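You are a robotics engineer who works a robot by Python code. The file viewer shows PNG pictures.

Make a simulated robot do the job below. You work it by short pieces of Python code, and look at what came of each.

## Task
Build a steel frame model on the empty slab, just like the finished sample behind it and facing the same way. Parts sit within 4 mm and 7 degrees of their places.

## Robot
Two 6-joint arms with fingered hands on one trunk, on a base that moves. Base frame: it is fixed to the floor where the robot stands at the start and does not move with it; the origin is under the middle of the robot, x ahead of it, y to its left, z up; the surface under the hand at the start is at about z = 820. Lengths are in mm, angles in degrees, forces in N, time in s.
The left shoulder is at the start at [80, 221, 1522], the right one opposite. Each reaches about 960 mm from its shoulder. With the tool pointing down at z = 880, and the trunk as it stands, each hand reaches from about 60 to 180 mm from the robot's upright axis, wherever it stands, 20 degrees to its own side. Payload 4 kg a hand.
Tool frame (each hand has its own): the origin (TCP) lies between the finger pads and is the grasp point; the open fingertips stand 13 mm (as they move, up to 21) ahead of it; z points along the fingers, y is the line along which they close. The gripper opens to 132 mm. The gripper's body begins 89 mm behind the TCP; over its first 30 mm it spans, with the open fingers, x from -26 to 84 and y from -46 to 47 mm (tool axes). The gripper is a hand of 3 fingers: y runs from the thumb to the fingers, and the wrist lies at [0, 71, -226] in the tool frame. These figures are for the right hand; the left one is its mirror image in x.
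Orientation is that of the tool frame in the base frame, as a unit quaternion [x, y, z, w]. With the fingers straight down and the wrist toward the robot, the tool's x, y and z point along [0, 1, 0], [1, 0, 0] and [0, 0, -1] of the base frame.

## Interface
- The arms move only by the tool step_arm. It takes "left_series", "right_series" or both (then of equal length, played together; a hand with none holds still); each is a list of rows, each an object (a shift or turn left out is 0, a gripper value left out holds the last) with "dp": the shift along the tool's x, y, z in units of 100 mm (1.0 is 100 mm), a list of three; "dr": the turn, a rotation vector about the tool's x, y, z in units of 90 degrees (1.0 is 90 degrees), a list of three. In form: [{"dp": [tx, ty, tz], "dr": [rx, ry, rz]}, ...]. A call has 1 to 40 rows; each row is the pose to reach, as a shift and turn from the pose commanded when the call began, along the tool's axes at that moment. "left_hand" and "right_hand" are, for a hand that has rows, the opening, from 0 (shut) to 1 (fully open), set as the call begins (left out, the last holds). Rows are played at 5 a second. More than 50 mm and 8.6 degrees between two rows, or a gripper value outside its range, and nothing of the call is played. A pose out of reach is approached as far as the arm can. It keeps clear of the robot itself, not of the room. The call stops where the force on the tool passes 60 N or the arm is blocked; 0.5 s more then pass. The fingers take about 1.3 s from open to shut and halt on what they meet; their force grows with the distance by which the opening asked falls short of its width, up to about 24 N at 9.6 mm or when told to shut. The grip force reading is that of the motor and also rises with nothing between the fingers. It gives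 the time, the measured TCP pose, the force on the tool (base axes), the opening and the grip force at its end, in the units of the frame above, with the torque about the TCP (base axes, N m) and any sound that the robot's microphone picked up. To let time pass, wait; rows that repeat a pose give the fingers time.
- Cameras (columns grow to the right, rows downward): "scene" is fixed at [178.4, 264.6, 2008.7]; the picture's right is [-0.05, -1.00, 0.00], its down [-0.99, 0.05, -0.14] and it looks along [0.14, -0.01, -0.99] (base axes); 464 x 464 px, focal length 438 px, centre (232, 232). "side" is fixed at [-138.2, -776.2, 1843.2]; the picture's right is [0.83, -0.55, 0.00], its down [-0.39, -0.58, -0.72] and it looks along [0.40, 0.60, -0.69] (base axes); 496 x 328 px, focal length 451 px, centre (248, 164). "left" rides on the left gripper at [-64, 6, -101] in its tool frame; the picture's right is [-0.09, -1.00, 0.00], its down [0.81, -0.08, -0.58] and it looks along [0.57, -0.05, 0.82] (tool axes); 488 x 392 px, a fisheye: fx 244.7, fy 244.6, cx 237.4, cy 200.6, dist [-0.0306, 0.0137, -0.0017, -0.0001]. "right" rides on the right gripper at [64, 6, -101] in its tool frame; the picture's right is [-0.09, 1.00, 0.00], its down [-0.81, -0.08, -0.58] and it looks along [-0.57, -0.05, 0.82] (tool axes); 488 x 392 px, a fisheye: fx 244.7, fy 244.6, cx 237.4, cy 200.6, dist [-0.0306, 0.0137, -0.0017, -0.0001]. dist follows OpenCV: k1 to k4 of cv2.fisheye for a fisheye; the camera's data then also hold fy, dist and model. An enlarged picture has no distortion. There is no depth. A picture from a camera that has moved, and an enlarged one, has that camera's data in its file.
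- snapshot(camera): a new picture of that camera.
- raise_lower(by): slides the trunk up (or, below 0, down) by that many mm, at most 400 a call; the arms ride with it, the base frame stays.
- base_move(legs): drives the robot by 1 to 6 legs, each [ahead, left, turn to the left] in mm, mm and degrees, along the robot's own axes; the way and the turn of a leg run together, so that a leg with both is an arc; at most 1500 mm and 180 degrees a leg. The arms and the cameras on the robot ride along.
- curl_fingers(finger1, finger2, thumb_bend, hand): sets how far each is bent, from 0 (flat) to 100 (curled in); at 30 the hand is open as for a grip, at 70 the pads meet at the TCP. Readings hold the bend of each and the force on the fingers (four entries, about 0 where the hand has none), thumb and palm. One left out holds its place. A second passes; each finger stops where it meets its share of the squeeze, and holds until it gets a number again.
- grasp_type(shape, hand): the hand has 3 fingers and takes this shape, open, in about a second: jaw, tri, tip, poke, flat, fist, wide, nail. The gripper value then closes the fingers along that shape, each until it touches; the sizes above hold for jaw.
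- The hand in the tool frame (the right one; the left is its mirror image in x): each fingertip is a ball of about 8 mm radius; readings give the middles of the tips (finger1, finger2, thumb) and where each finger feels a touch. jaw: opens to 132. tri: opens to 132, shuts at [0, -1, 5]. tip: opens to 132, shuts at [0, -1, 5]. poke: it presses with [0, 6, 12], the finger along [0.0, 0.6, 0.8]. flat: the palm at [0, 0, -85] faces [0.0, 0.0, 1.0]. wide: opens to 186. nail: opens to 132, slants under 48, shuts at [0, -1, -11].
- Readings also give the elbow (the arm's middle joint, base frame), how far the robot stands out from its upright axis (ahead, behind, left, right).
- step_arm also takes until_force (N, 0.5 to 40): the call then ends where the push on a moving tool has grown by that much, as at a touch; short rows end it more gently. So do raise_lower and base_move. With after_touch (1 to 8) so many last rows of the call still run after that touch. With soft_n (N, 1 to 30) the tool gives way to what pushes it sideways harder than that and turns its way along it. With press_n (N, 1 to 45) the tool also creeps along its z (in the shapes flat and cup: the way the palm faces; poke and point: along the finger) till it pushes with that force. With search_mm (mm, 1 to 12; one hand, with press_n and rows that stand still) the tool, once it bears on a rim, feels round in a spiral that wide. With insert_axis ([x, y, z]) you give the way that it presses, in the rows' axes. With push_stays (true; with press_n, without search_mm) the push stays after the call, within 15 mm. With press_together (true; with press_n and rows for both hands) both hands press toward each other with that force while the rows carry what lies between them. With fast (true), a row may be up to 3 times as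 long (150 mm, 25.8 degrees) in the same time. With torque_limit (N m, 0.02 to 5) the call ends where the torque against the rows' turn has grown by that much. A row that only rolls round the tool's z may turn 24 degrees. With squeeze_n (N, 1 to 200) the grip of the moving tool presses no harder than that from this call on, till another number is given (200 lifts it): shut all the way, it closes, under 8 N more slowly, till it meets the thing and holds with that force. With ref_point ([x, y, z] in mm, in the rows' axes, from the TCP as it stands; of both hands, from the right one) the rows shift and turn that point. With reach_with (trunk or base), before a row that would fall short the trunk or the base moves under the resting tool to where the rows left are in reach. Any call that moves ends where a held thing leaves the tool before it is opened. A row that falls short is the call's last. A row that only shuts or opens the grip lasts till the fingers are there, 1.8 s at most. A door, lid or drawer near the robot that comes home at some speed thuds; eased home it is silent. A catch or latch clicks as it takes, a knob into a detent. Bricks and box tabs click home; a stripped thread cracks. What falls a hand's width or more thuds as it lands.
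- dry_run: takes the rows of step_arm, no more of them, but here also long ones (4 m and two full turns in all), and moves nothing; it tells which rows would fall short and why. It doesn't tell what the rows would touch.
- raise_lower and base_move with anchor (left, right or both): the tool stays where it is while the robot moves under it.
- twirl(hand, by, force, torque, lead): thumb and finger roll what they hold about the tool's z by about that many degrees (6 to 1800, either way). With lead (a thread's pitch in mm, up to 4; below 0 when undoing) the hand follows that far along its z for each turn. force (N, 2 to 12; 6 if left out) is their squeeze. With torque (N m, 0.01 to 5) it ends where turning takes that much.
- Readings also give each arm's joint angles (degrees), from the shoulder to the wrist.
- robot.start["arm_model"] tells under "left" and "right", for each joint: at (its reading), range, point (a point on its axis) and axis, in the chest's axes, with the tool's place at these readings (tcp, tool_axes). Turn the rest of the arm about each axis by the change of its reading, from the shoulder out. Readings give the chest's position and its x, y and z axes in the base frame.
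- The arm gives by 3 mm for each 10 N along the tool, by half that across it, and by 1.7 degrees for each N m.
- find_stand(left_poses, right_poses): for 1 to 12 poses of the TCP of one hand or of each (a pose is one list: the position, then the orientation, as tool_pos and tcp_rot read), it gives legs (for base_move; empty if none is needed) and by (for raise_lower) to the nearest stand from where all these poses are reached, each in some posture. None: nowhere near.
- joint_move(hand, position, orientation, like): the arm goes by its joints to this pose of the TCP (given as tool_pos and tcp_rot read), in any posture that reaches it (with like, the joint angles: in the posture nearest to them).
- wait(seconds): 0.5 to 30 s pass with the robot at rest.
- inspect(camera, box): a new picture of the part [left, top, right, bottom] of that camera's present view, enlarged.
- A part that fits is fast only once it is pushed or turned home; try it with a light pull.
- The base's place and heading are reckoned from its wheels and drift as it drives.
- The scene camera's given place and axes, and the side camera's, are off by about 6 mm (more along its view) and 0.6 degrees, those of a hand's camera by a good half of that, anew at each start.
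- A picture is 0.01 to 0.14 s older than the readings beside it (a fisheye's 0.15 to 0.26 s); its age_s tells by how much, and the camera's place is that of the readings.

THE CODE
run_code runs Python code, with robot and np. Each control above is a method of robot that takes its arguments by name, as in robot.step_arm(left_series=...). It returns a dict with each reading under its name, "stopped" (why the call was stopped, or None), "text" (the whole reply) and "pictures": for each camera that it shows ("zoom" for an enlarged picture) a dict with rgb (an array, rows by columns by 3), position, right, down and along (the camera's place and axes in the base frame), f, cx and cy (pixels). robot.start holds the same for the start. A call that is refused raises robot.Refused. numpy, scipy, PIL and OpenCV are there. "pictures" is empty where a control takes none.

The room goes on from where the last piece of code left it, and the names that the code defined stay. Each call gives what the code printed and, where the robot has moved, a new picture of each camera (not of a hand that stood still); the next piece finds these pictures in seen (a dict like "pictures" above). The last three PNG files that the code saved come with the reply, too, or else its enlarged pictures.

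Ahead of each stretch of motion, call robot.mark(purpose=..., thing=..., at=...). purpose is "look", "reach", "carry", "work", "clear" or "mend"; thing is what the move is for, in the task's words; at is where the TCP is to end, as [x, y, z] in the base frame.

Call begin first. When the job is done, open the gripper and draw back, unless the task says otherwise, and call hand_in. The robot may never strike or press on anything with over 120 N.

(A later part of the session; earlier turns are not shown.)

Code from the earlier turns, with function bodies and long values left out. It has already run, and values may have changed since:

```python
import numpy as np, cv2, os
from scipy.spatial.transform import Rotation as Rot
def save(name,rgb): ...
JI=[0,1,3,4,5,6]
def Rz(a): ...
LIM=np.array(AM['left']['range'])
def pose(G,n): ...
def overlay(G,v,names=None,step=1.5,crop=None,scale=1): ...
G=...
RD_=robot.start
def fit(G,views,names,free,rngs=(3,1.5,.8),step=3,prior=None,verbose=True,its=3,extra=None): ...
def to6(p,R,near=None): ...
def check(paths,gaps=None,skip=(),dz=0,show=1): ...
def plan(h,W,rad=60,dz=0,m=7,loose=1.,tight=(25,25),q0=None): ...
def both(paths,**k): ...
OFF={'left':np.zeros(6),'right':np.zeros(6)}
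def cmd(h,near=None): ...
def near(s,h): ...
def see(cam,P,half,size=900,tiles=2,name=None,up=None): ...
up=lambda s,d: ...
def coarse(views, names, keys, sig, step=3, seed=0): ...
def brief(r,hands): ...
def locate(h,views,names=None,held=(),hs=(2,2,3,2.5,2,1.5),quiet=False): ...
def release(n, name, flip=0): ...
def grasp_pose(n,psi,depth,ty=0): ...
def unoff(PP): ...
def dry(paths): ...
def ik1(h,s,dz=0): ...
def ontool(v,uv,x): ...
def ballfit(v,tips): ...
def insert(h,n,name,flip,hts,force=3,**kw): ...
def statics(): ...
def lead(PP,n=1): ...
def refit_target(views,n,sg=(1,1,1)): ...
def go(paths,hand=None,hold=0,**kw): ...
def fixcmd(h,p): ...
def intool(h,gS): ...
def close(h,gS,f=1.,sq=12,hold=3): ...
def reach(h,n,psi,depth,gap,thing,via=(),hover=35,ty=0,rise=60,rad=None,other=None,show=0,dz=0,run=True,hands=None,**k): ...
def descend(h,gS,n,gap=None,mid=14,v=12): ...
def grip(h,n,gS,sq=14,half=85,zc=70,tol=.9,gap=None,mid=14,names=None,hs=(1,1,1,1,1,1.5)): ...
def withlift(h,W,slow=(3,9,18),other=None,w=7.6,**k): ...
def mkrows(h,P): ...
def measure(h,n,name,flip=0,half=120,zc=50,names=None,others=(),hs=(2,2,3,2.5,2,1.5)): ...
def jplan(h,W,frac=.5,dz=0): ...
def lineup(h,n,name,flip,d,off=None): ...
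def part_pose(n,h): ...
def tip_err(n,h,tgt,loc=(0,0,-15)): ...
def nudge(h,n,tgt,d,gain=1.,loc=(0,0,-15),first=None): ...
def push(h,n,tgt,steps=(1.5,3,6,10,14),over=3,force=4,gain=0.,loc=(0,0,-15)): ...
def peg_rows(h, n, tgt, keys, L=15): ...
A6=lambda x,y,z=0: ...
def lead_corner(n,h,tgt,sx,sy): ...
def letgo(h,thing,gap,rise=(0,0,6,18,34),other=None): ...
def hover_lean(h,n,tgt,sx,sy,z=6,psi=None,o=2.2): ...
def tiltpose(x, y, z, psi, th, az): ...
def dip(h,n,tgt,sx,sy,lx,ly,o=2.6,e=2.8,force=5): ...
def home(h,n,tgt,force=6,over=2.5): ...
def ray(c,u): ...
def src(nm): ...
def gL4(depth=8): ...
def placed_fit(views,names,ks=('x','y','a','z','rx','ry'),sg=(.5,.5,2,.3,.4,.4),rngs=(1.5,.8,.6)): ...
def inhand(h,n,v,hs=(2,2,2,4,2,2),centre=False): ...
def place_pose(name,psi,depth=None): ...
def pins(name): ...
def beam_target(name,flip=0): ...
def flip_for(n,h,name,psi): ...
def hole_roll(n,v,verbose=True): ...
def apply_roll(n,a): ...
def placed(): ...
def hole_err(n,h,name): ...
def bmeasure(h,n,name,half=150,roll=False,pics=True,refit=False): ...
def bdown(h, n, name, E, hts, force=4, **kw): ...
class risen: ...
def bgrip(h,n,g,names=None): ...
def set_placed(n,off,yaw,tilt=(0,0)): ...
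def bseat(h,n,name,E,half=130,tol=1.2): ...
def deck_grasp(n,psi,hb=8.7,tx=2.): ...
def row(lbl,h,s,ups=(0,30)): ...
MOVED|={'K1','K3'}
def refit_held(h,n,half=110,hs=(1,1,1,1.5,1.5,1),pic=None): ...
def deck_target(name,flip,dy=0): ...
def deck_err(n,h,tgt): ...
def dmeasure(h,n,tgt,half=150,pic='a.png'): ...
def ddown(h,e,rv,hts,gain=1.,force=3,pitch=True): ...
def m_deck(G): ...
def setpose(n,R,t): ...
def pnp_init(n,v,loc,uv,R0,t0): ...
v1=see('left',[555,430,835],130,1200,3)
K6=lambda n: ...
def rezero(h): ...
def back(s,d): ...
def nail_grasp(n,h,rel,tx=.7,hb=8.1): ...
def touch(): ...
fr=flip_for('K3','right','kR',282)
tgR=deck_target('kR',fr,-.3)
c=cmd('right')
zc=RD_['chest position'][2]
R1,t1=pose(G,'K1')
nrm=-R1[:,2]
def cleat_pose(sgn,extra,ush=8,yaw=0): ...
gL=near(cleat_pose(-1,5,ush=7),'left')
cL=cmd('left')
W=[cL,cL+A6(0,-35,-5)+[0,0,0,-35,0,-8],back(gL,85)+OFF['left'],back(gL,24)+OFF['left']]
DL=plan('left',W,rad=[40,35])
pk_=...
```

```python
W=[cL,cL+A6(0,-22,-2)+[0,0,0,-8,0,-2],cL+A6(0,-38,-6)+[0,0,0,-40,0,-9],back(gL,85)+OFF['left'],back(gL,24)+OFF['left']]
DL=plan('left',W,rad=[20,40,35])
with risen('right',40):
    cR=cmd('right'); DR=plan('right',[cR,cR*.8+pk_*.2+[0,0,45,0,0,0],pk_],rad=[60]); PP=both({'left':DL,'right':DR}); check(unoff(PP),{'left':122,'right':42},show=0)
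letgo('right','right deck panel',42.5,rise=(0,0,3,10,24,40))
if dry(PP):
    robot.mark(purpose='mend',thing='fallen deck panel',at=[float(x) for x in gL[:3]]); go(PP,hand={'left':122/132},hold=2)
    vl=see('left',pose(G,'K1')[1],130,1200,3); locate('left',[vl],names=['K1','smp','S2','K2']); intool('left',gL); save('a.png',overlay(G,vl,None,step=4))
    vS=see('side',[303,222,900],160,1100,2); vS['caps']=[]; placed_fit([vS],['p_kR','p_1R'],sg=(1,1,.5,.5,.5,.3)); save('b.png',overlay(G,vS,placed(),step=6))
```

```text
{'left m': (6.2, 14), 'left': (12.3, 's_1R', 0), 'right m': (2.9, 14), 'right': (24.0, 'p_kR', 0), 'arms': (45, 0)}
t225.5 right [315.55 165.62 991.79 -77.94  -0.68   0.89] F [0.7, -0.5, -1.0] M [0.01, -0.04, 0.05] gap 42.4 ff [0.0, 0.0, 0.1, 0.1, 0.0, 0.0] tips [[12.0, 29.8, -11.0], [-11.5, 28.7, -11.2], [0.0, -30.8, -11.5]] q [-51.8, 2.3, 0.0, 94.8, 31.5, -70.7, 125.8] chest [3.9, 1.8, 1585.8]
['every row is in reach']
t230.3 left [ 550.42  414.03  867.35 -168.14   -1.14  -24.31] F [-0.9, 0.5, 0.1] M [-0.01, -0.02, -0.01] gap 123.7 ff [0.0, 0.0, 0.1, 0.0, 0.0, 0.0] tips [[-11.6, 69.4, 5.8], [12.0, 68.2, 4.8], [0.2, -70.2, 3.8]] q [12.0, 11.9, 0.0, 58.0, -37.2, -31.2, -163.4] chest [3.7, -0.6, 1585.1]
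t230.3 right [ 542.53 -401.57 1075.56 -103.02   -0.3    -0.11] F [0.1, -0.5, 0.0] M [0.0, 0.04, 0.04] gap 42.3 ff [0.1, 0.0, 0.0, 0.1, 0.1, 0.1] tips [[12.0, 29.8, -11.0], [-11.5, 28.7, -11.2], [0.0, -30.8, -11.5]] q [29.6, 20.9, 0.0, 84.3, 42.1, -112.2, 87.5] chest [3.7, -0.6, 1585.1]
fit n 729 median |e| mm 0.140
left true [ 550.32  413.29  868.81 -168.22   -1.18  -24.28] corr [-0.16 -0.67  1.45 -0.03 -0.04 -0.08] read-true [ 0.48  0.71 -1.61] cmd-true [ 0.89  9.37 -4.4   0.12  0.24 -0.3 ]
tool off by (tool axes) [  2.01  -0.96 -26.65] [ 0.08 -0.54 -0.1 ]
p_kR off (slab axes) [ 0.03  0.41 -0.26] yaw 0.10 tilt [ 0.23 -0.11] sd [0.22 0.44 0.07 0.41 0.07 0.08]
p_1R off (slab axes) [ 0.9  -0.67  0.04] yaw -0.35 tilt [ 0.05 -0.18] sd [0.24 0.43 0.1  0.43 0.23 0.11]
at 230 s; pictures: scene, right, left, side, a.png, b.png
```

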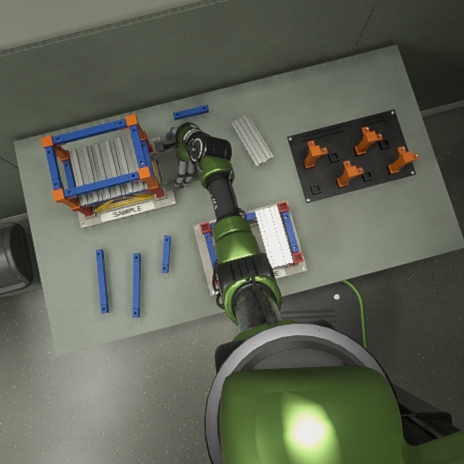

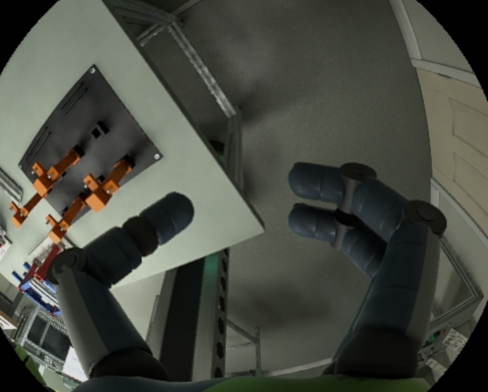

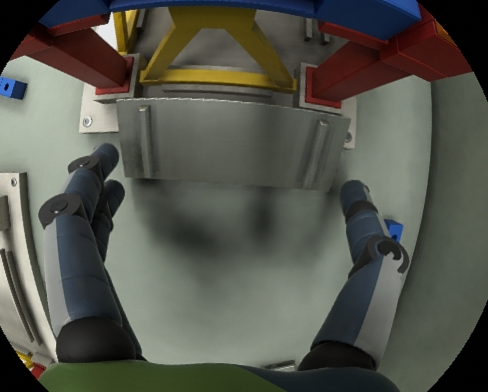

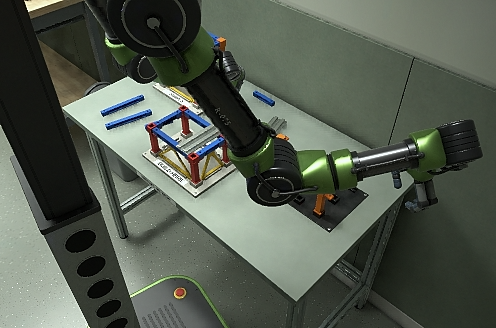

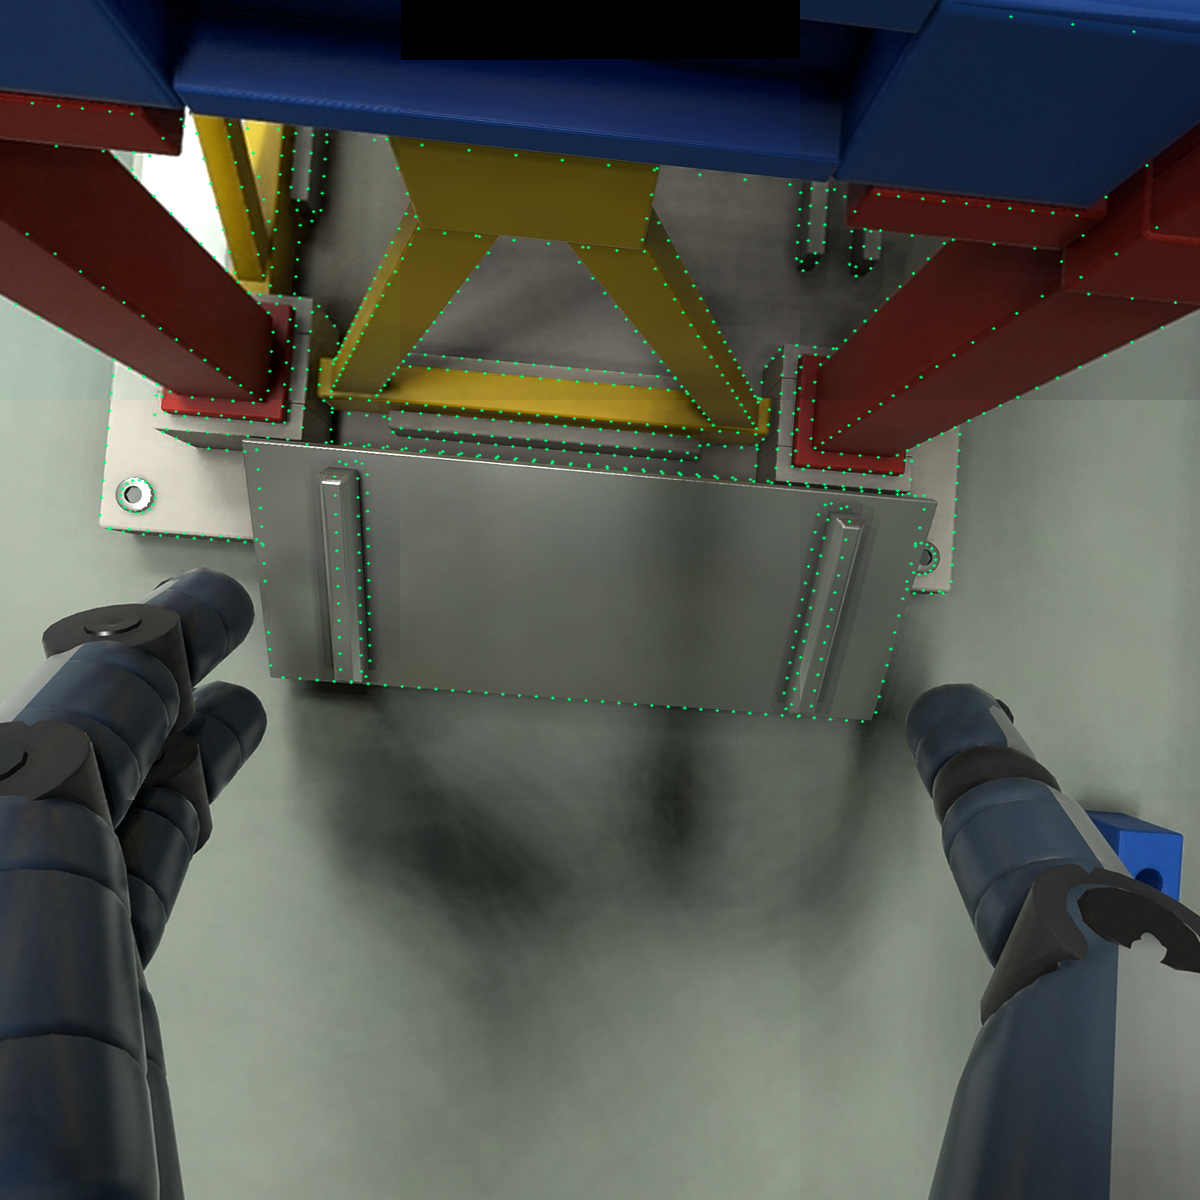

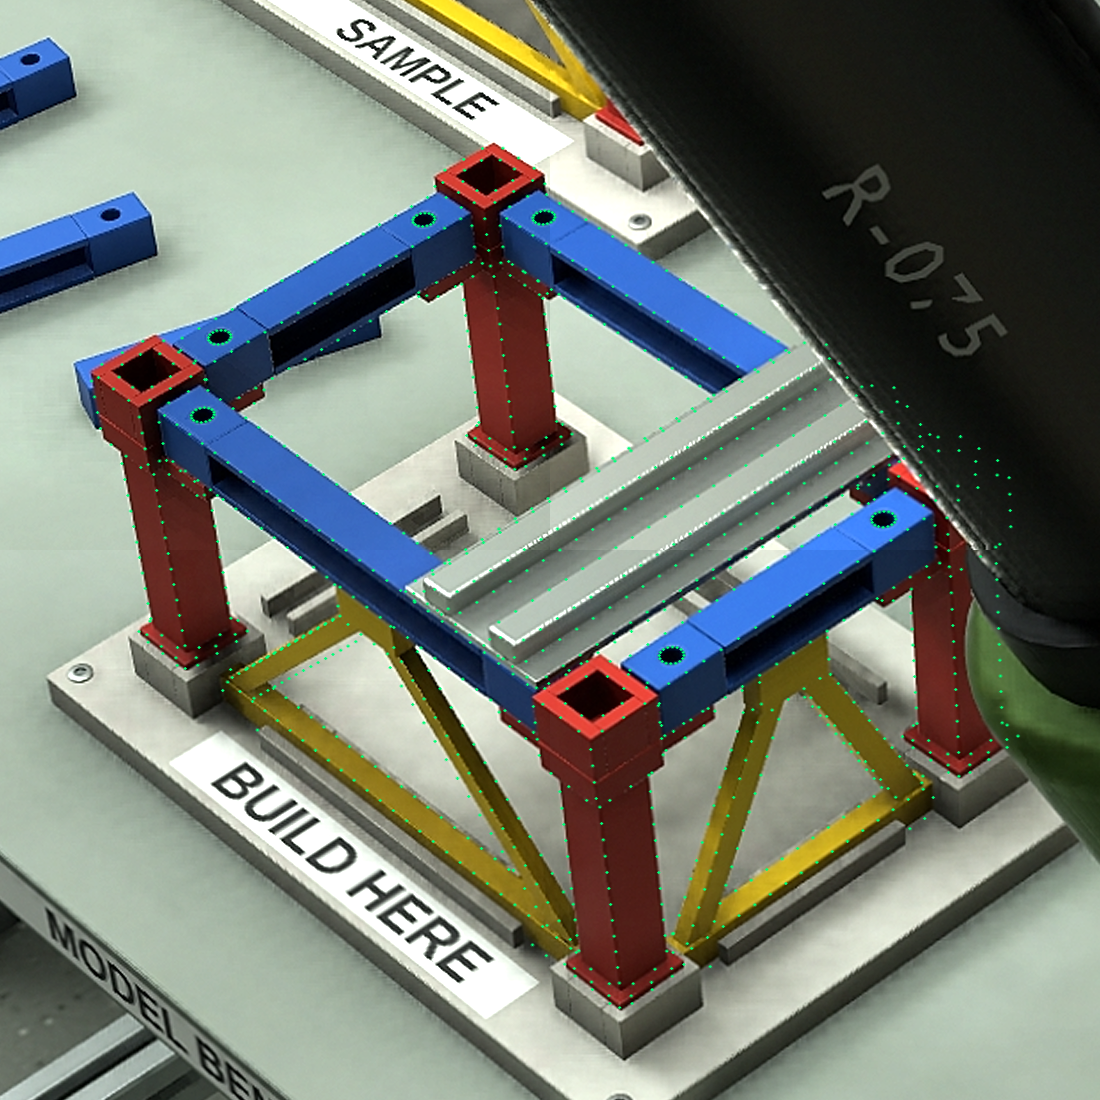

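```python
locate('left',[vl],names=['smp','s_rFR','s_rBR','s_yR','S2']); coarse([vl],['K1'],K6('K1'),(2,1,1,.5,1,1),step=2); fit(G,[vl,v1],['K1'],K6('K1'),rngs=(1.5,1,.6),step=1.5); print([round(G[k],2) for k in K6('K1')])
R1,t1=pose(G,'K1'); nrm=-R1[:,2]; gL=near(cleat_pose(-1,5,ush=7),'left'); print(gL); intool('left',gL)
go({'left':np.array([back(gL,d)+OFF['left'] for d in(20,13,7,3,0,-2.5)])},until_force=2.5); touch()
vl=see('left',pose(G,'K1')[1],130,1200,3); locate('left',[vl],names=['smp','s_rFR','s_rBR','s_yR']); intool('left',gL); save('a.png',overlay(G,vl,['K1','smp'],step=4))
```

```text
fit n 1127 median |e| mm 0.101
left true [ 550.3   413.22  868.4  -168.23   -1.19  -24.41] corr [-0.16 -1.02  1.08  0.11 -0.03 -0.09] read-true [ 0.5   0.78 -1.2 ] cmd-true [ 0.92  9.44 -3.99  0.13  0.25 -0.16]
fit n 962 median |e| mm 0.169
[np.float64(544.13), np.float64(433.26), np.float64(21.63), np.float64(11.85), np.float64(-156.08), np.float64(-0.43)]
[ 546.05  423.99  844.8  -168.19   -0.42  -28.92]
tool off by (tool axes) [ -1.42  -2.12 -26.16] [-0.04 -0.77  4.5 ]
t232.1 left [ 547.9   423.86  847.7  -168.16   -0.28  -28.74] F [-0.1, -1.7, 1.7] M [-0.05, 0.15, 0.06] gap 122.8 ff [0.2, 2.3, 0.0, 0.0, 0.2, 0.0] tips [[-11.8, 68.8, 5.3], [12.0, 68.2, 4.8], [0.2, -70.2, 3.8]] q [11.3, 15.6, 0.0, 47.5, -51.1, -28.7, -151.7] chest [3.8, -0.5, 1585.1]
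  >> stopped in row 6 (left hand): the force on the tool changed by as much as was asked; the commanded pose now lies on the row's line, as far along as the tool got []
['left_touch: [-, [11.2, 68.8, 11.3], -]']
fit n 1249 median |e| mm 0.108
left true [ 547.58  423.93  847.04 -168.18   -0.21  -28.9 ] corr [-0.1  -0.23 -0.64  0.14  0.1  -0.02] read-true [ 1.42  0.57 -0.24] cmd-true [-0.42  8.47 -4.34  0.12  0.04 -0.18]
tool off by (tool axes) [-0.75 -1.5  -2.12] [0.01 0.21 0.01]
at 232 s; pictures: scene, left, side, a.png
```

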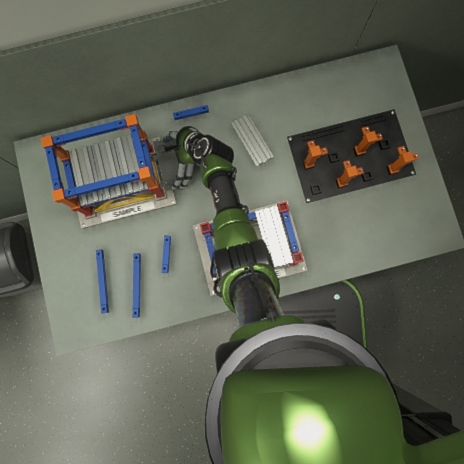

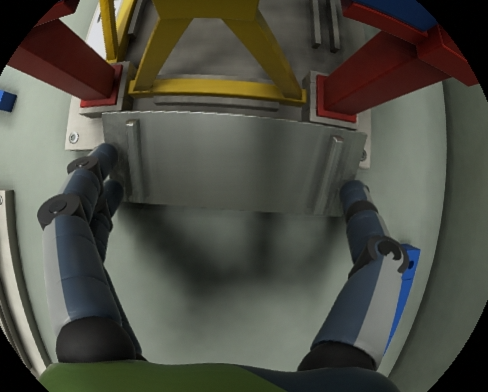

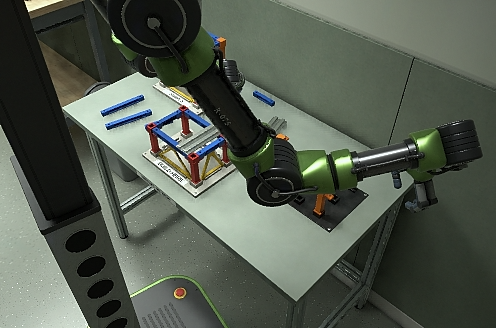

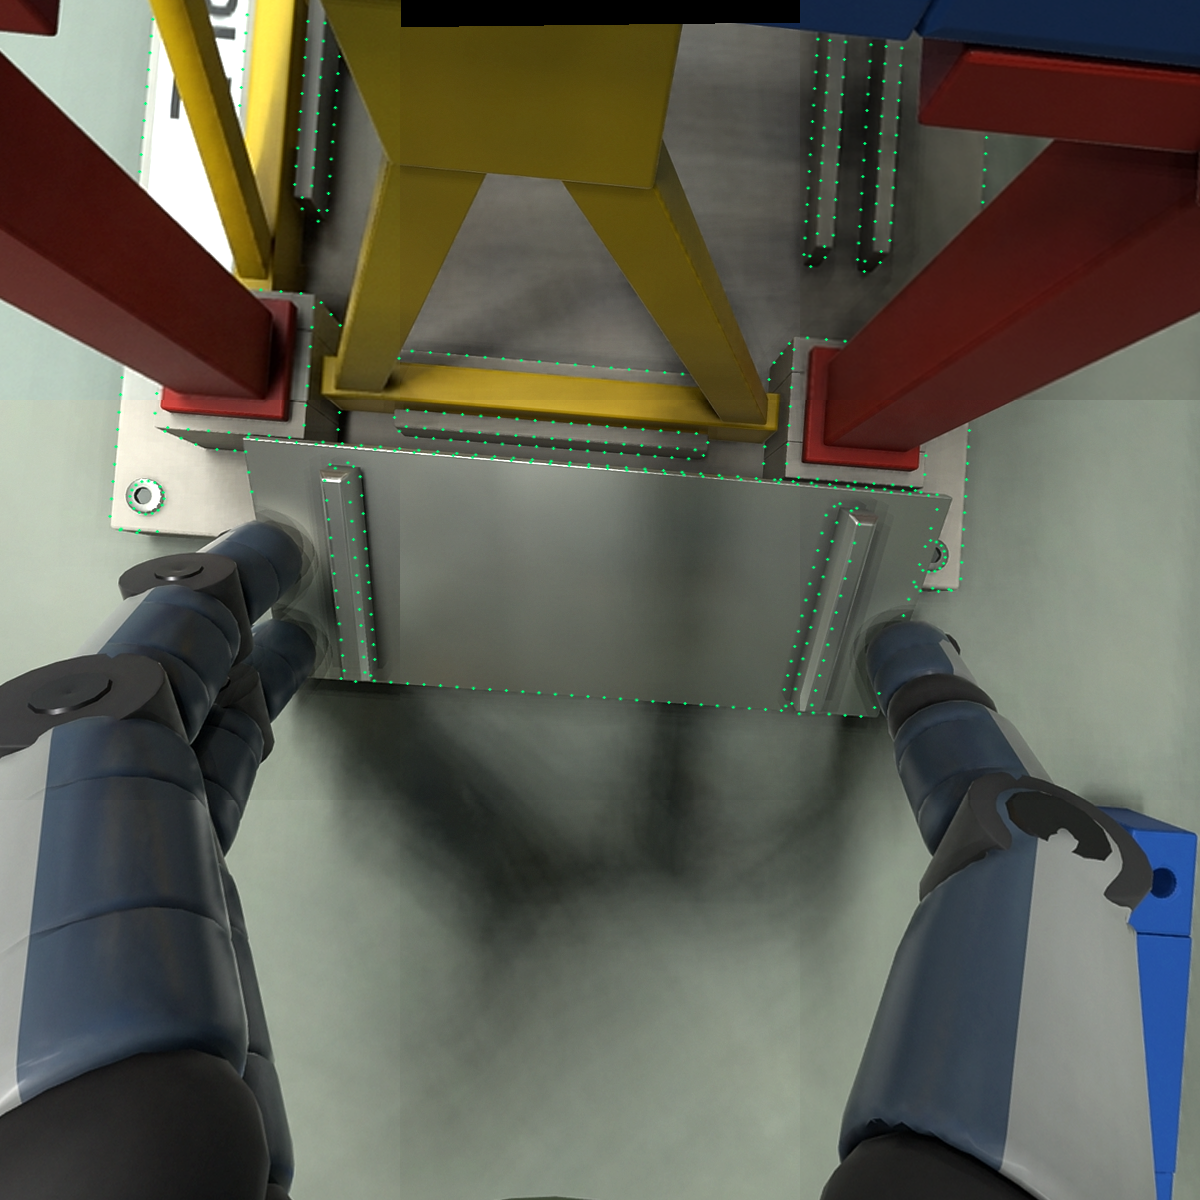

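```python
import linecache, inspect as _insp
for nm in ['go','cmd','here','true','up','back','took','brief','see','overlay','locate','check','dry','touch','grab','nail_grasp','trunk']:
    try:
        print('#####',nm); 
        s=src(nm)
        if s is not None: print(s)
    except Exception as e:
        print('ERR',nm,e)
```

```text
##### go
code59 def go(paths,hand=None,hold=0,**kw):
    a={}
    for h,P in paths.items(): a[h+'_series']=mkrows(h,list(P)+[P[-1]]*hold)
    for h,x in (hand or {}).items(): a[h+'_hand']=float(x)
    start={h:cmd(h,P[0][3]) for h,P in paths.items()}
    r=robot.step_arm(**a,**kw); took(r,paths)
    for h,P in paths.items():
        CMD[h]=(P[-1][:3].copy(),toR(P[-1])); UNK[h]=False
        if r['stopped'] or kw.get('press_n') or kw.get('soft_n'):
            UNK[h]=('free',) if (kw.get('search_mm') or kw.get('soft_n')) else ('line',np.r_[[start[h]],P]) if not kw.get('press_n') else ('z',)
            fixcmd(h,(here(h)[:3]+RD_[h+'_tool_pos'])/2)
    brief(r,paths); return r

##### cmd
code24 def cmd(h,near=None): return to6(*CMD[h],near)

##### here
code21 def here(h,near=None): return to6(*toolposes(RD_)[h[0]],near)

##### true
code33 def true(h,near=None):
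    # tool pose as the hand camera's fit has it
    p,R=toolposes(RD_)[h[0]]; g=GRP[h]
    if g+'.c0' in G:
        d=np.array([G[k] for k in gk(g)]); Rd=Rot.from_rotvec(np.radians(d[3:])).as_matrix(); c=p+R@[64 if h=='right' else -64,6,-101]
        p=c+d[:3]+Rd@(p-c); R=Rd@R
    return to6(p,R,near)

##### up
ERR up list index out of range
##### back
ERR back list index out of range
##### took
code42 def took(r,hands):
    global RD_
    RD_={k:v for k,v in r.items() if k!='pictures'}; LOG.append(RD_); FRESH.clear()
    for h in('left','right'): NG[0]+=1; GRP[h]='%s%d'%(h[0],NG[0])
    RD_['_tp']={h[0]:tool_from(snap(h),h) for h in('left','right')}

##### brief
code45 def brief(r,hands):
    for h in hands:
        print('t%.1f %s'%(r['time'],h),here(h),'F',r[h+'_force'],'M',r[h+'_moment'],'gap',r[h+'_finger_gap'],'ff',r[h+'_finger forces'],'tips',r[h+'_fingertips'],'q',r[h+'_joint angles'],'chest',r['chest position'])
    ex=[l for l in r['text'].split('\n') if not l.startswith(('left_','right_','time','trunk tr','robot x','stands','chest','stopped in')) and 'joints allow' not in l]
    if ex or r['stopped']: print('  >>',r['stopped'],ex)

##### see
code35 def see(cam,P,half,size=900,tiles=2,name=None,up=None):
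    snap(cam); v=look(cam,P,half,size,tiles,up,name); v['caps']=robot_caps(RD_,cam); v['grps']={h[0]:GRP[h] for h in GRP}
    for h in GRP:
        if GRP[h]+'.c0' not in G:
            for k in gk(GRP[h]): G[k]=0.
    return v

##### overlay
code14 def overlay(G,v,names=None,step=1.5,crop=None,scale=1):
    im=v['rgb'].copy()
    if scale!=1: im=cv2.resize(im,None,fx=scale,fy=scale,interpolation=cv2.INTER_CUBIC)
    for n,(S,uv,nr,sc) in vis_samples(G,v,names or v['objs'],step).items():
        for p in uv*scale-.5: cv2.circle(im,(int(round(p[0]*8)),int(round(p[1]*8))),7,(0,255,120),-1,cv2.LINE_AA,3)
    if crop: im=im[int(crop[1]*scale):int(crop[3]*scale),int(crop[0]*scale):int(crop[2]*scale)]
    return im

##### locate
code45 def locate(h,views,names=None,held=(),hs=(2,2,3,2.5,2,1.5),quiet=False):
    names=names or [n for n in ALL if n[:2]!='s_' and n not in HOLD and n not in MOVED]; g=GRP[h]
    hv=[v for v in views if v['cam']==h]
    coarse(hv,names,gk(g),[1.5]*3+[.1]*3)
    sd=fit(G,hv,names,gk(g),rngs=(.8,.5),prior=grp_prior([g]),step=2)
    for n in held:
        if hs is not None: coarse(views,[n],hk(n),hs,step=2)
        pr={k:(G[k],2) for i,k in enumerate(hk(n))}
        sd=fit(G,views,[n],hk(n),rngs=(1,.6,.5),step=1.5,prior=pr); print('held',n,np.array([G[k] for k in hk(n)]),'sd',np.array([sd[k] for k in hk(n)]))
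    s=true(h)
    if UNK[h]: CMD[h]=(s[:3]+OFF[h][:3],CMD[h][1]); UNK[h]=False
    c=cmd(h,s[3]); rd=to6(RD_[h+'_tool_pos'],Rot.from_quat(RD_[h+'_tcp_rot']).as_matrix(),s[3]); STATS.append((h,c,here(h,s[3]),s,rd)); OFF[h]=c-s
    print(h,'true',s,'corr',np.array([G[k] for k in gk(g)]),'read-true',(rd-s)[:3],'cmd-true',OFF[h])

##### check
code21 def check(paths,gaps=None,skip=(),dz=0,show=1):
    gaps=gaps or {}; n=max(len(P) for P in paths.values()); bx=boxes([x for x in ALL if x not in HOLD and x not in skip]); worst={}
    dzs=np.broadcast_to(dz,(n,))
    for i in range(n):
        sp={}; txt='%2d'%i
        for h in('left','right'):
            s=paths[h][min(i,len(paths[h])-1)] if h in paths else here(h)+[0,0,dzs[i],0,0,0]
            sp[h]=spheres(h,s,gaps.get(h,RD_[h+'_finger_gap']),dzs[i])
            if h not in paths and not np.any(dzs): continue
            q,m=ik1(h,s,dzs[i]); d=clear_of(sp[h],bx); txt+=' | %s %s q%s m%3.0f %4.0f %s'%(h[0],np.round(s).astype(int),None if q is None else np.round(q[JI]).astype(int),m,*d)
            worst[h+' m']=min(worst.get(h+' m',(999,)),(round(float(m),1),i)); worst[h]=min(worst.get(h,(999,)),(round(float(d[0]),1),d[1],i))
            for x,hn in HOLD.items():
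                if hn[0]==h[0]:
                    Rr,t=held_rel(x); P=(part_pts(x)@Rr.T+t)@toR(s).T+s[:3]; P=np.c_[P,np.zeros(len(P))]; d=clear_of(P,bx); txt+=' held %4.0f %s'%d
                    sp[h]=np.r_[sp[h],np.c_[P[::6],np.zeros(len(P[::6]))]]
        a,b=sp['left'],sp['right']; d=(np.linalg.norm(a[:,None,:3]-b[None,:,:3],axis=2)-a[:,3:4]-b[None,:,3]).min(); txt+=' | arms %.0f'%d
        worst['arms']=min(worst.get('arms',(999,)),(round(float(d)),i))
        if show and (i%show==0 or i==n-1): print(txt)
    print(worst)

##### dry
code46 def dry(paths):
    r=robot.dry_run(**{h+'_series':mkrows(h,P) for h,P in paths.items()}); L=[l for l in r['text'].split('\n') if 'fingertips' not in l]; print(L); return 'every row is in reach' in r['text'] and 'short' not in r['text']

##### touch
ERR touch list index out of range
##### grab
code35 def grab(h,n):
    s=true(h); Rt=toR(s); R,t=pose(G,n); hn=h[0]+'_'+n+str(NG[0]); HOLD[n]=hn; HELD[hn]=Rt.T@R
    for k,x in zip(hk(n),[*(Rt.T@(t-s[:3])),0,0,0]): G[k]=x
    print('in hand',Rt.T@(t-s[:3]))

##### nail_grasp
ERR nail_grasp list index out of range
##### trunk
code24 def trunk(by):
    z0=RD_['chest position'][2]; r=robot.raise_lower(by=by); took(r,('left','right'))
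    for h in CMD: CMD[h]=(CMD[h][0]+[0,0,by],CMD[h][1])
    brief(r,('left','right')); print('trunk moved',r['chest position'][2]-z0); return r
at 232 s; pictures: none, as the robot has not moved
```

```python
import re, inspect as _insp
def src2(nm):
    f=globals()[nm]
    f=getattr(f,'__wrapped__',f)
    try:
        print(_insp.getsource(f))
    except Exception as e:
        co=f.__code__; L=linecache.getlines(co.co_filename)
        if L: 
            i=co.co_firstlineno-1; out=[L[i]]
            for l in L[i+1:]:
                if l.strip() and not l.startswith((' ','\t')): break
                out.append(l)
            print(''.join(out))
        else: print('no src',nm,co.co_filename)
for nm in ['up','back','near','touch','nail_grasp','cleat_pose','deck_target','dmeasure','ddown','release','letgo','plan','jplan','tiltpose','withlift','both','dense','resample','unoff','mkrows','toR','to6','ik1','placed','set_placed','setpose','pose','K6','rezero']:
    print('#####',nm); src2(nm)
```

```text
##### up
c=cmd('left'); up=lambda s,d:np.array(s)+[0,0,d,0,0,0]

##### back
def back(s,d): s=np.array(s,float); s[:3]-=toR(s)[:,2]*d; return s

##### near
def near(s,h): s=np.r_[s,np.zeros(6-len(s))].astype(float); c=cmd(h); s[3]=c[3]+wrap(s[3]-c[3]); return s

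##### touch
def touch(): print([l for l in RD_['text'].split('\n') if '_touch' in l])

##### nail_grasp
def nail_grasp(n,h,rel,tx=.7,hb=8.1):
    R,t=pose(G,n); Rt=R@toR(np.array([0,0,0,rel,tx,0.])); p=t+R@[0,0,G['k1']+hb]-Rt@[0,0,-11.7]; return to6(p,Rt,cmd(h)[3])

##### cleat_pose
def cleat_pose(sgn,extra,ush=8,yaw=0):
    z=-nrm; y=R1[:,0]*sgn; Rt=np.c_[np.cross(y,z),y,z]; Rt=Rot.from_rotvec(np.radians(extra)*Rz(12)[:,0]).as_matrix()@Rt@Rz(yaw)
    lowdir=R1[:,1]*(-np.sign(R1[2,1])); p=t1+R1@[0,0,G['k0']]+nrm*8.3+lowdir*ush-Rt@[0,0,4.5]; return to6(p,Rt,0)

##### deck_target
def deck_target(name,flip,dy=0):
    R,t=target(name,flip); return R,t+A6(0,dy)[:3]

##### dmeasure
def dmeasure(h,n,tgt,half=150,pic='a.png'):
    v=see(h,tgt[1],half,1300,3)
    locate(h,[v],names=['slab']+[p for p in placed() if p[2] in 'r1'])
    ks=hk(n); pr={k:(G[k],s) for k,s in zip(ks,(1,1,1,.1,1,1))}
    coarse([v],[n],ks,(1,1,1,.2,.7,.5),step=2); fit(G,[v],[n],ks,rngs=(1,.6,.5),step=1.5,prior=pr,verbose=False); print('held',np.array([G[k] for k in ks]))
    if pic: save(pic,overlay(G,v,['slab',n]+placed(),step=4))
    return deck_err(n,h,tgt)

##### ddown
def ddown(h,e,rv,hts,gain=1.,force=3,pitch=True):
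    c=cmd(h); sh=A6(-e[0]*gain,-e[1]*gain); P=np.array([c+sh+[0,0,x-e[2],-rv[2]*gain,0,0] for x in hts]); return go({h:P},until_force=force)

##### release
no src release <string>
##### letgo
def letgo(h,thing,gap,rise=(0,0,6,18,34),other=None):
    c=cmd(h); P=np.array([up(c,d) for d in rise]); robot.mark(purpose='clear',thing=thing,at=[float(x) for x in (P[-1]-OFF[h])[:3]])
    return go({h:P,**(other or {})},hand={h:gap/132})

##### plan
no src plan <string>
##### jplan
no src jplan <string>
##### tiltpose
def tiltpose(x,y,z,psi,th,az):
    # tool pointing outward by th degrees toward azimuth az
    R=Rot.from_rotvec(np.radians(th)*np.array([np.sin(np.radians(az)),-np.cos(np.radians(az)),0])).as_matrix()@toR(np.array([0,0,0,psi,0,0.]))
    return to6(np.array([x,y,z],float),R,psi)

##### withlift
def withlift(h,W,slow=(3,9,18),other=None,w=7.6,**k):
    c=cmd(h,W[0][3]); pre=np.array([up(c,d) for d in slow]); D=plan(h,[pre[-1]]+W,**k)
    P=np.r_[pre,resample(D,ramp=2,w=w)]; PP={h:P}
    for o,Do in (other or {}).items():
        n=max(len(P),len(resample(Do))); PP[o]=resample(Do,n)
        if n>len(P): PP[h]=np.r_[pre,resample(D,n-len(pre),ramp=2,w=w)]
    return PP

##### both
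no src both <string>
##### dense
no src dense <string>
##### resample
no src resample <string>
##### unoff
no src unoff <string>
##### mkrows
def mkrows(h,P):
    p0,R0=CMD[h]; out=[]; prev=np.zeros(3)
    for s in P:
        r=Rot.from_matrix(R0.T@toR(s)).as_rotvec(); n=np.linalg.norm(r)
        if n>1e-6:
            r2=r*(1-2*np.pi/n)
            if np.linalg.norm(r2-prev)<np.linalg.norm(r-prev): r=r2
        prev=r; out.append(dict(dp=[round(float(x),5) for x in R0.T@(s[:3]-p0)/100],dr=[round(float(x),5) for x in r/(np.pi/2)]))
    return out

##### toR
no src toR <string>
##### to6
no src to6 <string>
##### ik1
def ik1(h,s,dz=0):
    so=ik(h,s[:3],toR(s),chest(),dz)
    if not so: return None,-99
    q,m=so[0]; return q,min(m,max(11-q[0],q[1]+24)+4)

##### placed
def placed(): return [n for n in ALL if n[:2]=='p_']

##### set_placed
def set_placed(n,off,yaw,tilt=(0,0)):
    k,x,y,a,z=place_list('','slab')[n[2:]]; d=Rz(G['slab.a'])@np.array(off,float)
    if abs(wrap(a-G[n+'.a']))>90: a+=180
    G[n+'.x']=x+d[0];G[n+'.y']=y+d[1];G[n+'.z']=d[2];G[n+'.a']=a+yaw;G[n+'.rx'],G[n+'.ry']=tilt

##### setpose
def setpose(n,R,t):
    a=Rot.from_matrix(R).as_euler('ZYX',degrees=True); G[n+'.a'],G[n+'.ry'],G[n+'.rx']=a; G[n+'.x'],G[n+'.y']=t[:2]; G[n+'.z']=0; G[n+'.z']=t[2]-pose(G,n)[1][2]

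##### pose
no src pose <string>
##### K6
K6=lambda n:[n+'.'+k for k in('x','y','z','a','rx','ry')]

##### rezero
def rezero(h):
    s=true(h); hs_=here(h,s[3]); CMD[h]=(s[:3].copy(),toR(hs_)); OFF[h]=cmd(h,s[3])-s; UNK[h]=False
at 232 s; pictures: none, as the robot has not moved
```

```python
import subprocess
print(subprocess.run("cd /workdir/runs/start0; ls; grep -n -A14 'def toR\\|def to6\\|def release\\|def plan\\|def jplan\\|def both\\|def resample\\|def dense\\|def unoff\\|def A6' lib*.py | head -220",shell=True,capture_output=True,text=True).stdout)
print(RD_['text'])
from PIL import Image
r=robot.snapshot(camera='left'); a=r['pictures']['left']['rgb']; Image.fromarray(cv2.resize(a,None,fx=2.5,fy=2.5,interpolation=cv2.INTER_CUBIC)).save('a.png')
r=robot.snapshot(camera='scene'); a=r['pictures']['scene']['rgb']; Image.fromarray(cv2.resize(a,None,fx=2.5,fy=2.5,interpolation=cv2.INTER_CUBIC)).save('b.png')
r=robot.snapshot(camera='side'); a=r['pictures']['side']['rgb']; Image.fromarray(cv2.resize(a,None,fx=2.5,fy=2.5,interpolation=cv2.INTER_CUBIC)).save('c.png')
```

```text
r=r or RD_; return dict(p=np.array(r['chest position'],float),R=np.array(r['chest axes']).T)
lib2.py-59-def ik1(h,s,dz=0):
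lib2.py-60-    so=ik(h,s[:3],toR(s),chest(),dz)
lib2.py-61-    return so[0] if so else (None,-99)
lib2.py-62-def here(h,near=None): return to6(*toolposes(RD_)[h[0]],near)
lib2.py-63-WS=np.array([1,1,1,5.5,5.5,5.5])
lib2.py:64:def dense(W,rad=60):
lib2.py-65-    W=[np.r_[w,np.zeros(6-len(w))] for w in W]; W=[w for i,w in enumerate(W) if i==0 or np.abs(w-W[i-1]).max()>1e-6]
lib2.py-66-    rad=[rad]*len(W) if np.isscalar(rad) else [0]+list(rad)+[0]; out=[W[0]]
lib2.py-67-    nm=lambda d:max(np.linalg.norm(d[:3]),5.5*np.linalg.norm(d[3:]))
lib2.py-68-    def line(b):
lib2.py-69-        a=out[-1]; n=max(1,int(nm(b-a)/6)); out.extend(a+(b-a)*t for t in np.arange(1,n+1)/n)
lib2.py-70-    for i in range(1,len(W)-1):
lib2.py-71-        a,b,c=W[i-1:i+2]; fa=min(rad[i]/nm(a-b),.5 if i>1 else .9); fc=min(rad[i]/nm(c-b),.5 if i<len(W)-2 else .9)
lib2.py-72-        A=b+(a-b)*fa; Cc=b+(c-b)*fc; line(A); n=max(2,int((nm(A-b)+nm(Cc-b))/6))
lib2.py-73-        out.extend((1-t)**2*A+2*t*(1-t)*b+t*t*Cc for t in np.arange(1,n+1)/n)
lib2.py-74-    line(W[-1]); return np.array(out)
lib2.py-75-def autotilt(h,D,m=7,dz=0,slope=0.7):
lib2.py-76-    need=np.zeros(len(D)); m0=min(m,ik1(h,D[0],dz)[0][5]+114.5 if ik1(h,D[0],dz)[0] is not None else 0); m1=min(m,ik1(h,D[-1],dz)[0][5]+114.5)
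lib2.py-77-    for i,s in enumerate(D):
lib2.py-78-        mm=min(m,m0+i*.25,m1+(len(D)-1-i)*.25)
--
lib2.py:91:def resample(D,n=None,v=42,w=7.6,ramp=2.0):
lib2.py-92-    c=cost(D,v,w); n=n or int(np.ceil(c[-1]+ramp))
lib2.py-93-    t=np.linspace(0,n,400); sp=np.minimum(1,np.minimum(t,n-t)/min(ramp,n/2)+1e-3); s=np.r_[0,np.cumsum((sp[1:]+sp[:-1])/2)]; s*=c[-1]/s[-1]
lib2.py-94-    s=np.interp(np.arange(1,n+1),t,s)
lib2.py-95-    return np.array([np.interp(s,c,D[:,k]) for k in range(6)]).T
lib2.py-96-def mkrows(h,P):
lib2.py-97-    p0,R0=CMD[h]
lib2.py-98-    return [dict(dp=[round(float(x),5) for x in R0.T@(s[:3]-p0)/100],dr=[round(float(x),5) for x in Rot.from_matrix(R0.T@toR(s)).as_rotvec()/(np.pi/2)]) for s in P]
lib2.py-99-def spheres(h,s,gap,dz=0):
lib2.py-100-    p,R=s[:3],toR(s); q,_=ik1(h,s,dz); sg=1 if h=='right' else -1; L=[]
lib2.py-101-    def seg(a,b,r0,r1,tag):
lib2.py-102-        n=max(2,int(np.linalg.norm(b-a)/(min(r0,r1)*.6))+1)
lib2.py-103-        for t in np.linspace(0,1,n): L.append((*(a+(b-a)*t),r0+(r1-r0)*t,tag))
lib2.py-104-    for x,y in ((12,1),(-12,1),(0,-1)):
lib2.py-105-        tip,kn,b=[p+R@np.array([x,y*a,z]) for a,z in finger(gap)]
--
lib3.py:14:def plan(h,W,rad=60,dz=0,m=7,loose=1.,tight=(25,25),q0=None):
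lib3.py-15-    D=dense(W,rad); c=cost(D,1,1/5.5); n=max(6,int(c[-1]/22)); s=np.linspace(0,c[-1],n+1)
lib3.py-16-    ref=np.array([np.interp(s,c,D[:,k]) for k in range(6)]).T
lib3.py-17-    qs=[ik1(h,x,dz) for x in ref]
lib3.py-18-    if all(q is not None and mg>=min(m,qs[0][1]-.5,qs[-1][1]-.5) for q,mg in qs) and np.abs(np.diff([q for q,_ in qs],axis=0)).max()<40: return D
lib3.py-19-    d=np.minimum(s-tight[0],c[-1]-s-tight[1]).clip(0)
lib3.py-20-    sig=np.c_[np.minimum(.2+.15*d,30*loose),np.minimum(.2+.15*d,30*loose),np.minimum(.5+.1*d,12*loose),np.minimum(.2+.2*d,30),np.minimum(.1+.08*d,7),np.minimum(.1+.08*d,7)]
lib3.py-21-    a=qs[0][0][JI] if qs[0][0] is not None else np.array(RD_[h+'_joint angles'])[JI]; b=qs[-1][0][JI]
lib3.py-22-    Q=np.array([q[JI] if q is not None else a+(b-a)*i/n for i,(q,_) in enumerate(qs)])
lib3.py-23-    if np.abs(np.diff(Q,axis=0)).max()>60: Q=a+(b-a)*np.linspace(0,1,n+1)[:,None]
lib3.py-24-    lo,hi=LIM[JI,0],LIM[JI,1]; mg=lambda q:np.minimum(q-lo,hi-q); i=np.arange(n+1)[:,None]
lib3.py-25-    M=np.minimum(m,np.minimum(mg(a)+i*1.2-1,mg(b)+(n-i)*1.2-1))
lib3.py-26-    def rs(x):
lib3.py-27-        Q=np.r_[[a],x.reshape(-1,6),[b]]; P=six(*fkv(h,Q,dz),ref[:,3])
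lib3.py-28-        return np.r_[((P-ref)/sig)[1:-1].ravel(),np.diff(Q,2,axis=0).ravel()/.7,((M-mg(Q)).clip(0)/.15)[1:-1].ravel()]
--
lib3.py:36:def both(paths,**k):
lib3.py-37-    n=max(len(resample(D,**k)) for D in paths.values()); return {h:resample(D,n,**k) for h,D in paths.items()}
lib3.py-38-LOG=[]; NG=[0]
lib3.py-39-def took(r,hands):
lib3.py-40-    global RD_
lib3.py-41-    RD_={k:v for k,v in r.items() if k!='pictures'}; LOG.append(RD_)
lib3.py-42-    for h in hands: NG[0]+=1; GRP[h]='%s%d'%(h[0],NG[0])
lib3.py-43-    FRESH.clear()
lib3.py-44-FRESH=set()
lib3.py-45-def brief(r,hands):
lib3.py-46-    for h in hands:
lib3.py-47-        print('t%.1f %s'%(r['time'],h),here(h),'F',r[h+'_force'],'M',r[h+'_moment'],'gap',r[h+'_finger_gap'],'ff',r[h+'_finger forces'],'tips',r[h+'_fingertips'],'q',r[h+'_joint angles'],'chest',r['chest position'])
lib3.py-48-    ex=[l for l in r['text'].split('\n') if not l.startswith(('left_','right_','time','trunk tr','robot x','stands','chest'))]
lib3.py-49-    if ex or r['stopped']: print('  >>',r['stopped'],ex)
lib3.py-50-def go(paths,hand=None,hold=0,**kw):
--
lib7.py:32:def release(n,name,flip=0):
lib7.py-33-    # the part becomes a standing thing at its place in the model
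lib7.py-34-    k,x,y,a,z=place_list('','slab')[name]; HOLD.pop(n); nn='p_'+name
lib7.py-35-    put(nn,k,x,y,a+flip,z); ALL.remove(n); ALL.append(nn); PLACED[name]=n
lib7.py-36-    for kk in('z','rx','ry'): G[nn+'.'+kk]=0.
lib7.py-37-def grasp_pose(n,psi,depth,ty=0):
lib7.py-38-    R,t=pose(G,n); top=dict(red=G['cT'],org=G['cT'],L=G['mH'],S=G['mH'],deck=G['k2'],bL=G['yt1'],bS=G['yt1'])[OBJ[n]['kind']]
lib7.py-39-    s=np.array([0,0,0,psi,0,ty],float); s[:3]=t+R@[0,0,top-depth]-toR(s)@[0,0,4.5]; return s
lib7.py:40:def unoff(PP): return {h:P-OFF[h] for h,P in PP.items()}
--
lib8.py:2:def jplan(h,W,frac=.5,dz=0):
lib8.py-3-    W=[np.r_[w,np.zeros(6-len(w))].astype(float) if not isinstance(w,dict) else w for w in W]
lib8.py-4-    Q=[]
lib8.py-5-    for w in W:
lib8.py-6-        if isinstance(w,dict): Q.append(np.array(w['q'],float)); continue
lib8.py-7-        q,m=ik1(h,w,dz)
lib8.py-8-        if q is None or m<0: print('jplan: waypoint',w,'margin',m,q)
lib8.py-9-        Q.append(q[JI])
lib8.py-10-    out=[Q[0]]; nm=lambda d:np.abs(d).max()
lib8.py-11-    def line(b):
lib8.py-12-        a=out[-1]; n=max(1,int(nm(b-a)/.7)); out.extend(a+(b-a)*t for t in np.arange(1,n+1)/n)
lib8.py-13-    for i in range(1,len(Q)-1):
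lib8.py-14-        a,b,c=Q[i-1:i+2]; la,lc=nm(a-b),nm(c-b)
lib8.py-15-        fa=min(frac,4*lc/la); fc=min(frac,4*la/lc)
lib8.py-16-        A=b+(a-b)*fa; C_=b+(c-b)*fc; line(A); n=max(3,int((nm(A-b)+nm(C_-b))/.7))

time: 232.1
left_tool_pos: [549.0, 424.5, 846.8]
left_tcp_rot: [0.752, -0.61, -0.191, -0.158]
left_force: [-0.1, -1.7, 1.7]
left_moment: [-0.05, 0.15, 0.06]
left_finger_gap: 122.8
left_grip_force: 0.1
left_shape: jaw
left_bend: [33.0, 33.0, 33.0]
left_finger forces: [0.2, 2.3, 0.0, 0.0, 0.2, 0.0]
left_fingertips: [[-11.8, 68.8, 5.3], [12.0, 68.2, 4.8], [0.2, -70.2, 3.8]]
left_touch: [-, [11.2, 68.8, 11.3], -]
left_joint angles: [11.3, 15.6, 0.0, 47.5, -51.1, -28.7, -151.7]
left_elbow: [215.0, 246.5, 1235.0]
right_tool_pos: [542.6, -402.2, 1074.7]
right_tcp_rot: [0.994, -0.113, 0.0, -0.004]
right_force: [0.5, 0.1, -1.3]
right_moment: [0.02, 0.04, -0.03]
right_finger_gap: 42.3
right_grip_force: 0.1
right_shape: nail
right_bend: [61.0, 61.0, 48.0]
right_finger forces: [0.1, 0.1, 0.1, 0.1, 0.0, 0.0]
right_fingertips: [[12.0, 29.8, -11.0], [-11.5, 28.7, -11.2], [0.0, -30.8, -11.5]]
right_joint angles: [29.5, 20.9, 0.0, 84.3, 42.1, -112.2, 87.6]
right_elbow: [226.6, -304.3, 1251.3]
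left joints allow a turn about the tool's z of: [0.0, -40.0]
trunk travel left (down, up): [-838.0, 2.0]
robot x, y, heading: [-0.8, 2.2, -0.2]
stands out: [630.0, 290.0, 455.0, 535.0]
chest position: [3.8, -0.5, 1585.1]
chest axes: [[1.0, 0.0, -0.0025], [0.0, 1.0, 0.0003], [0.0025, -0.0003, 1.0]]
stopped in row 6 (left hand): the force on the tool changed by as much as was asked; the commanded pose now lies on the row's line, as far along as the tool got
at 232 s; pictures: a.png, b.png, c.png
```

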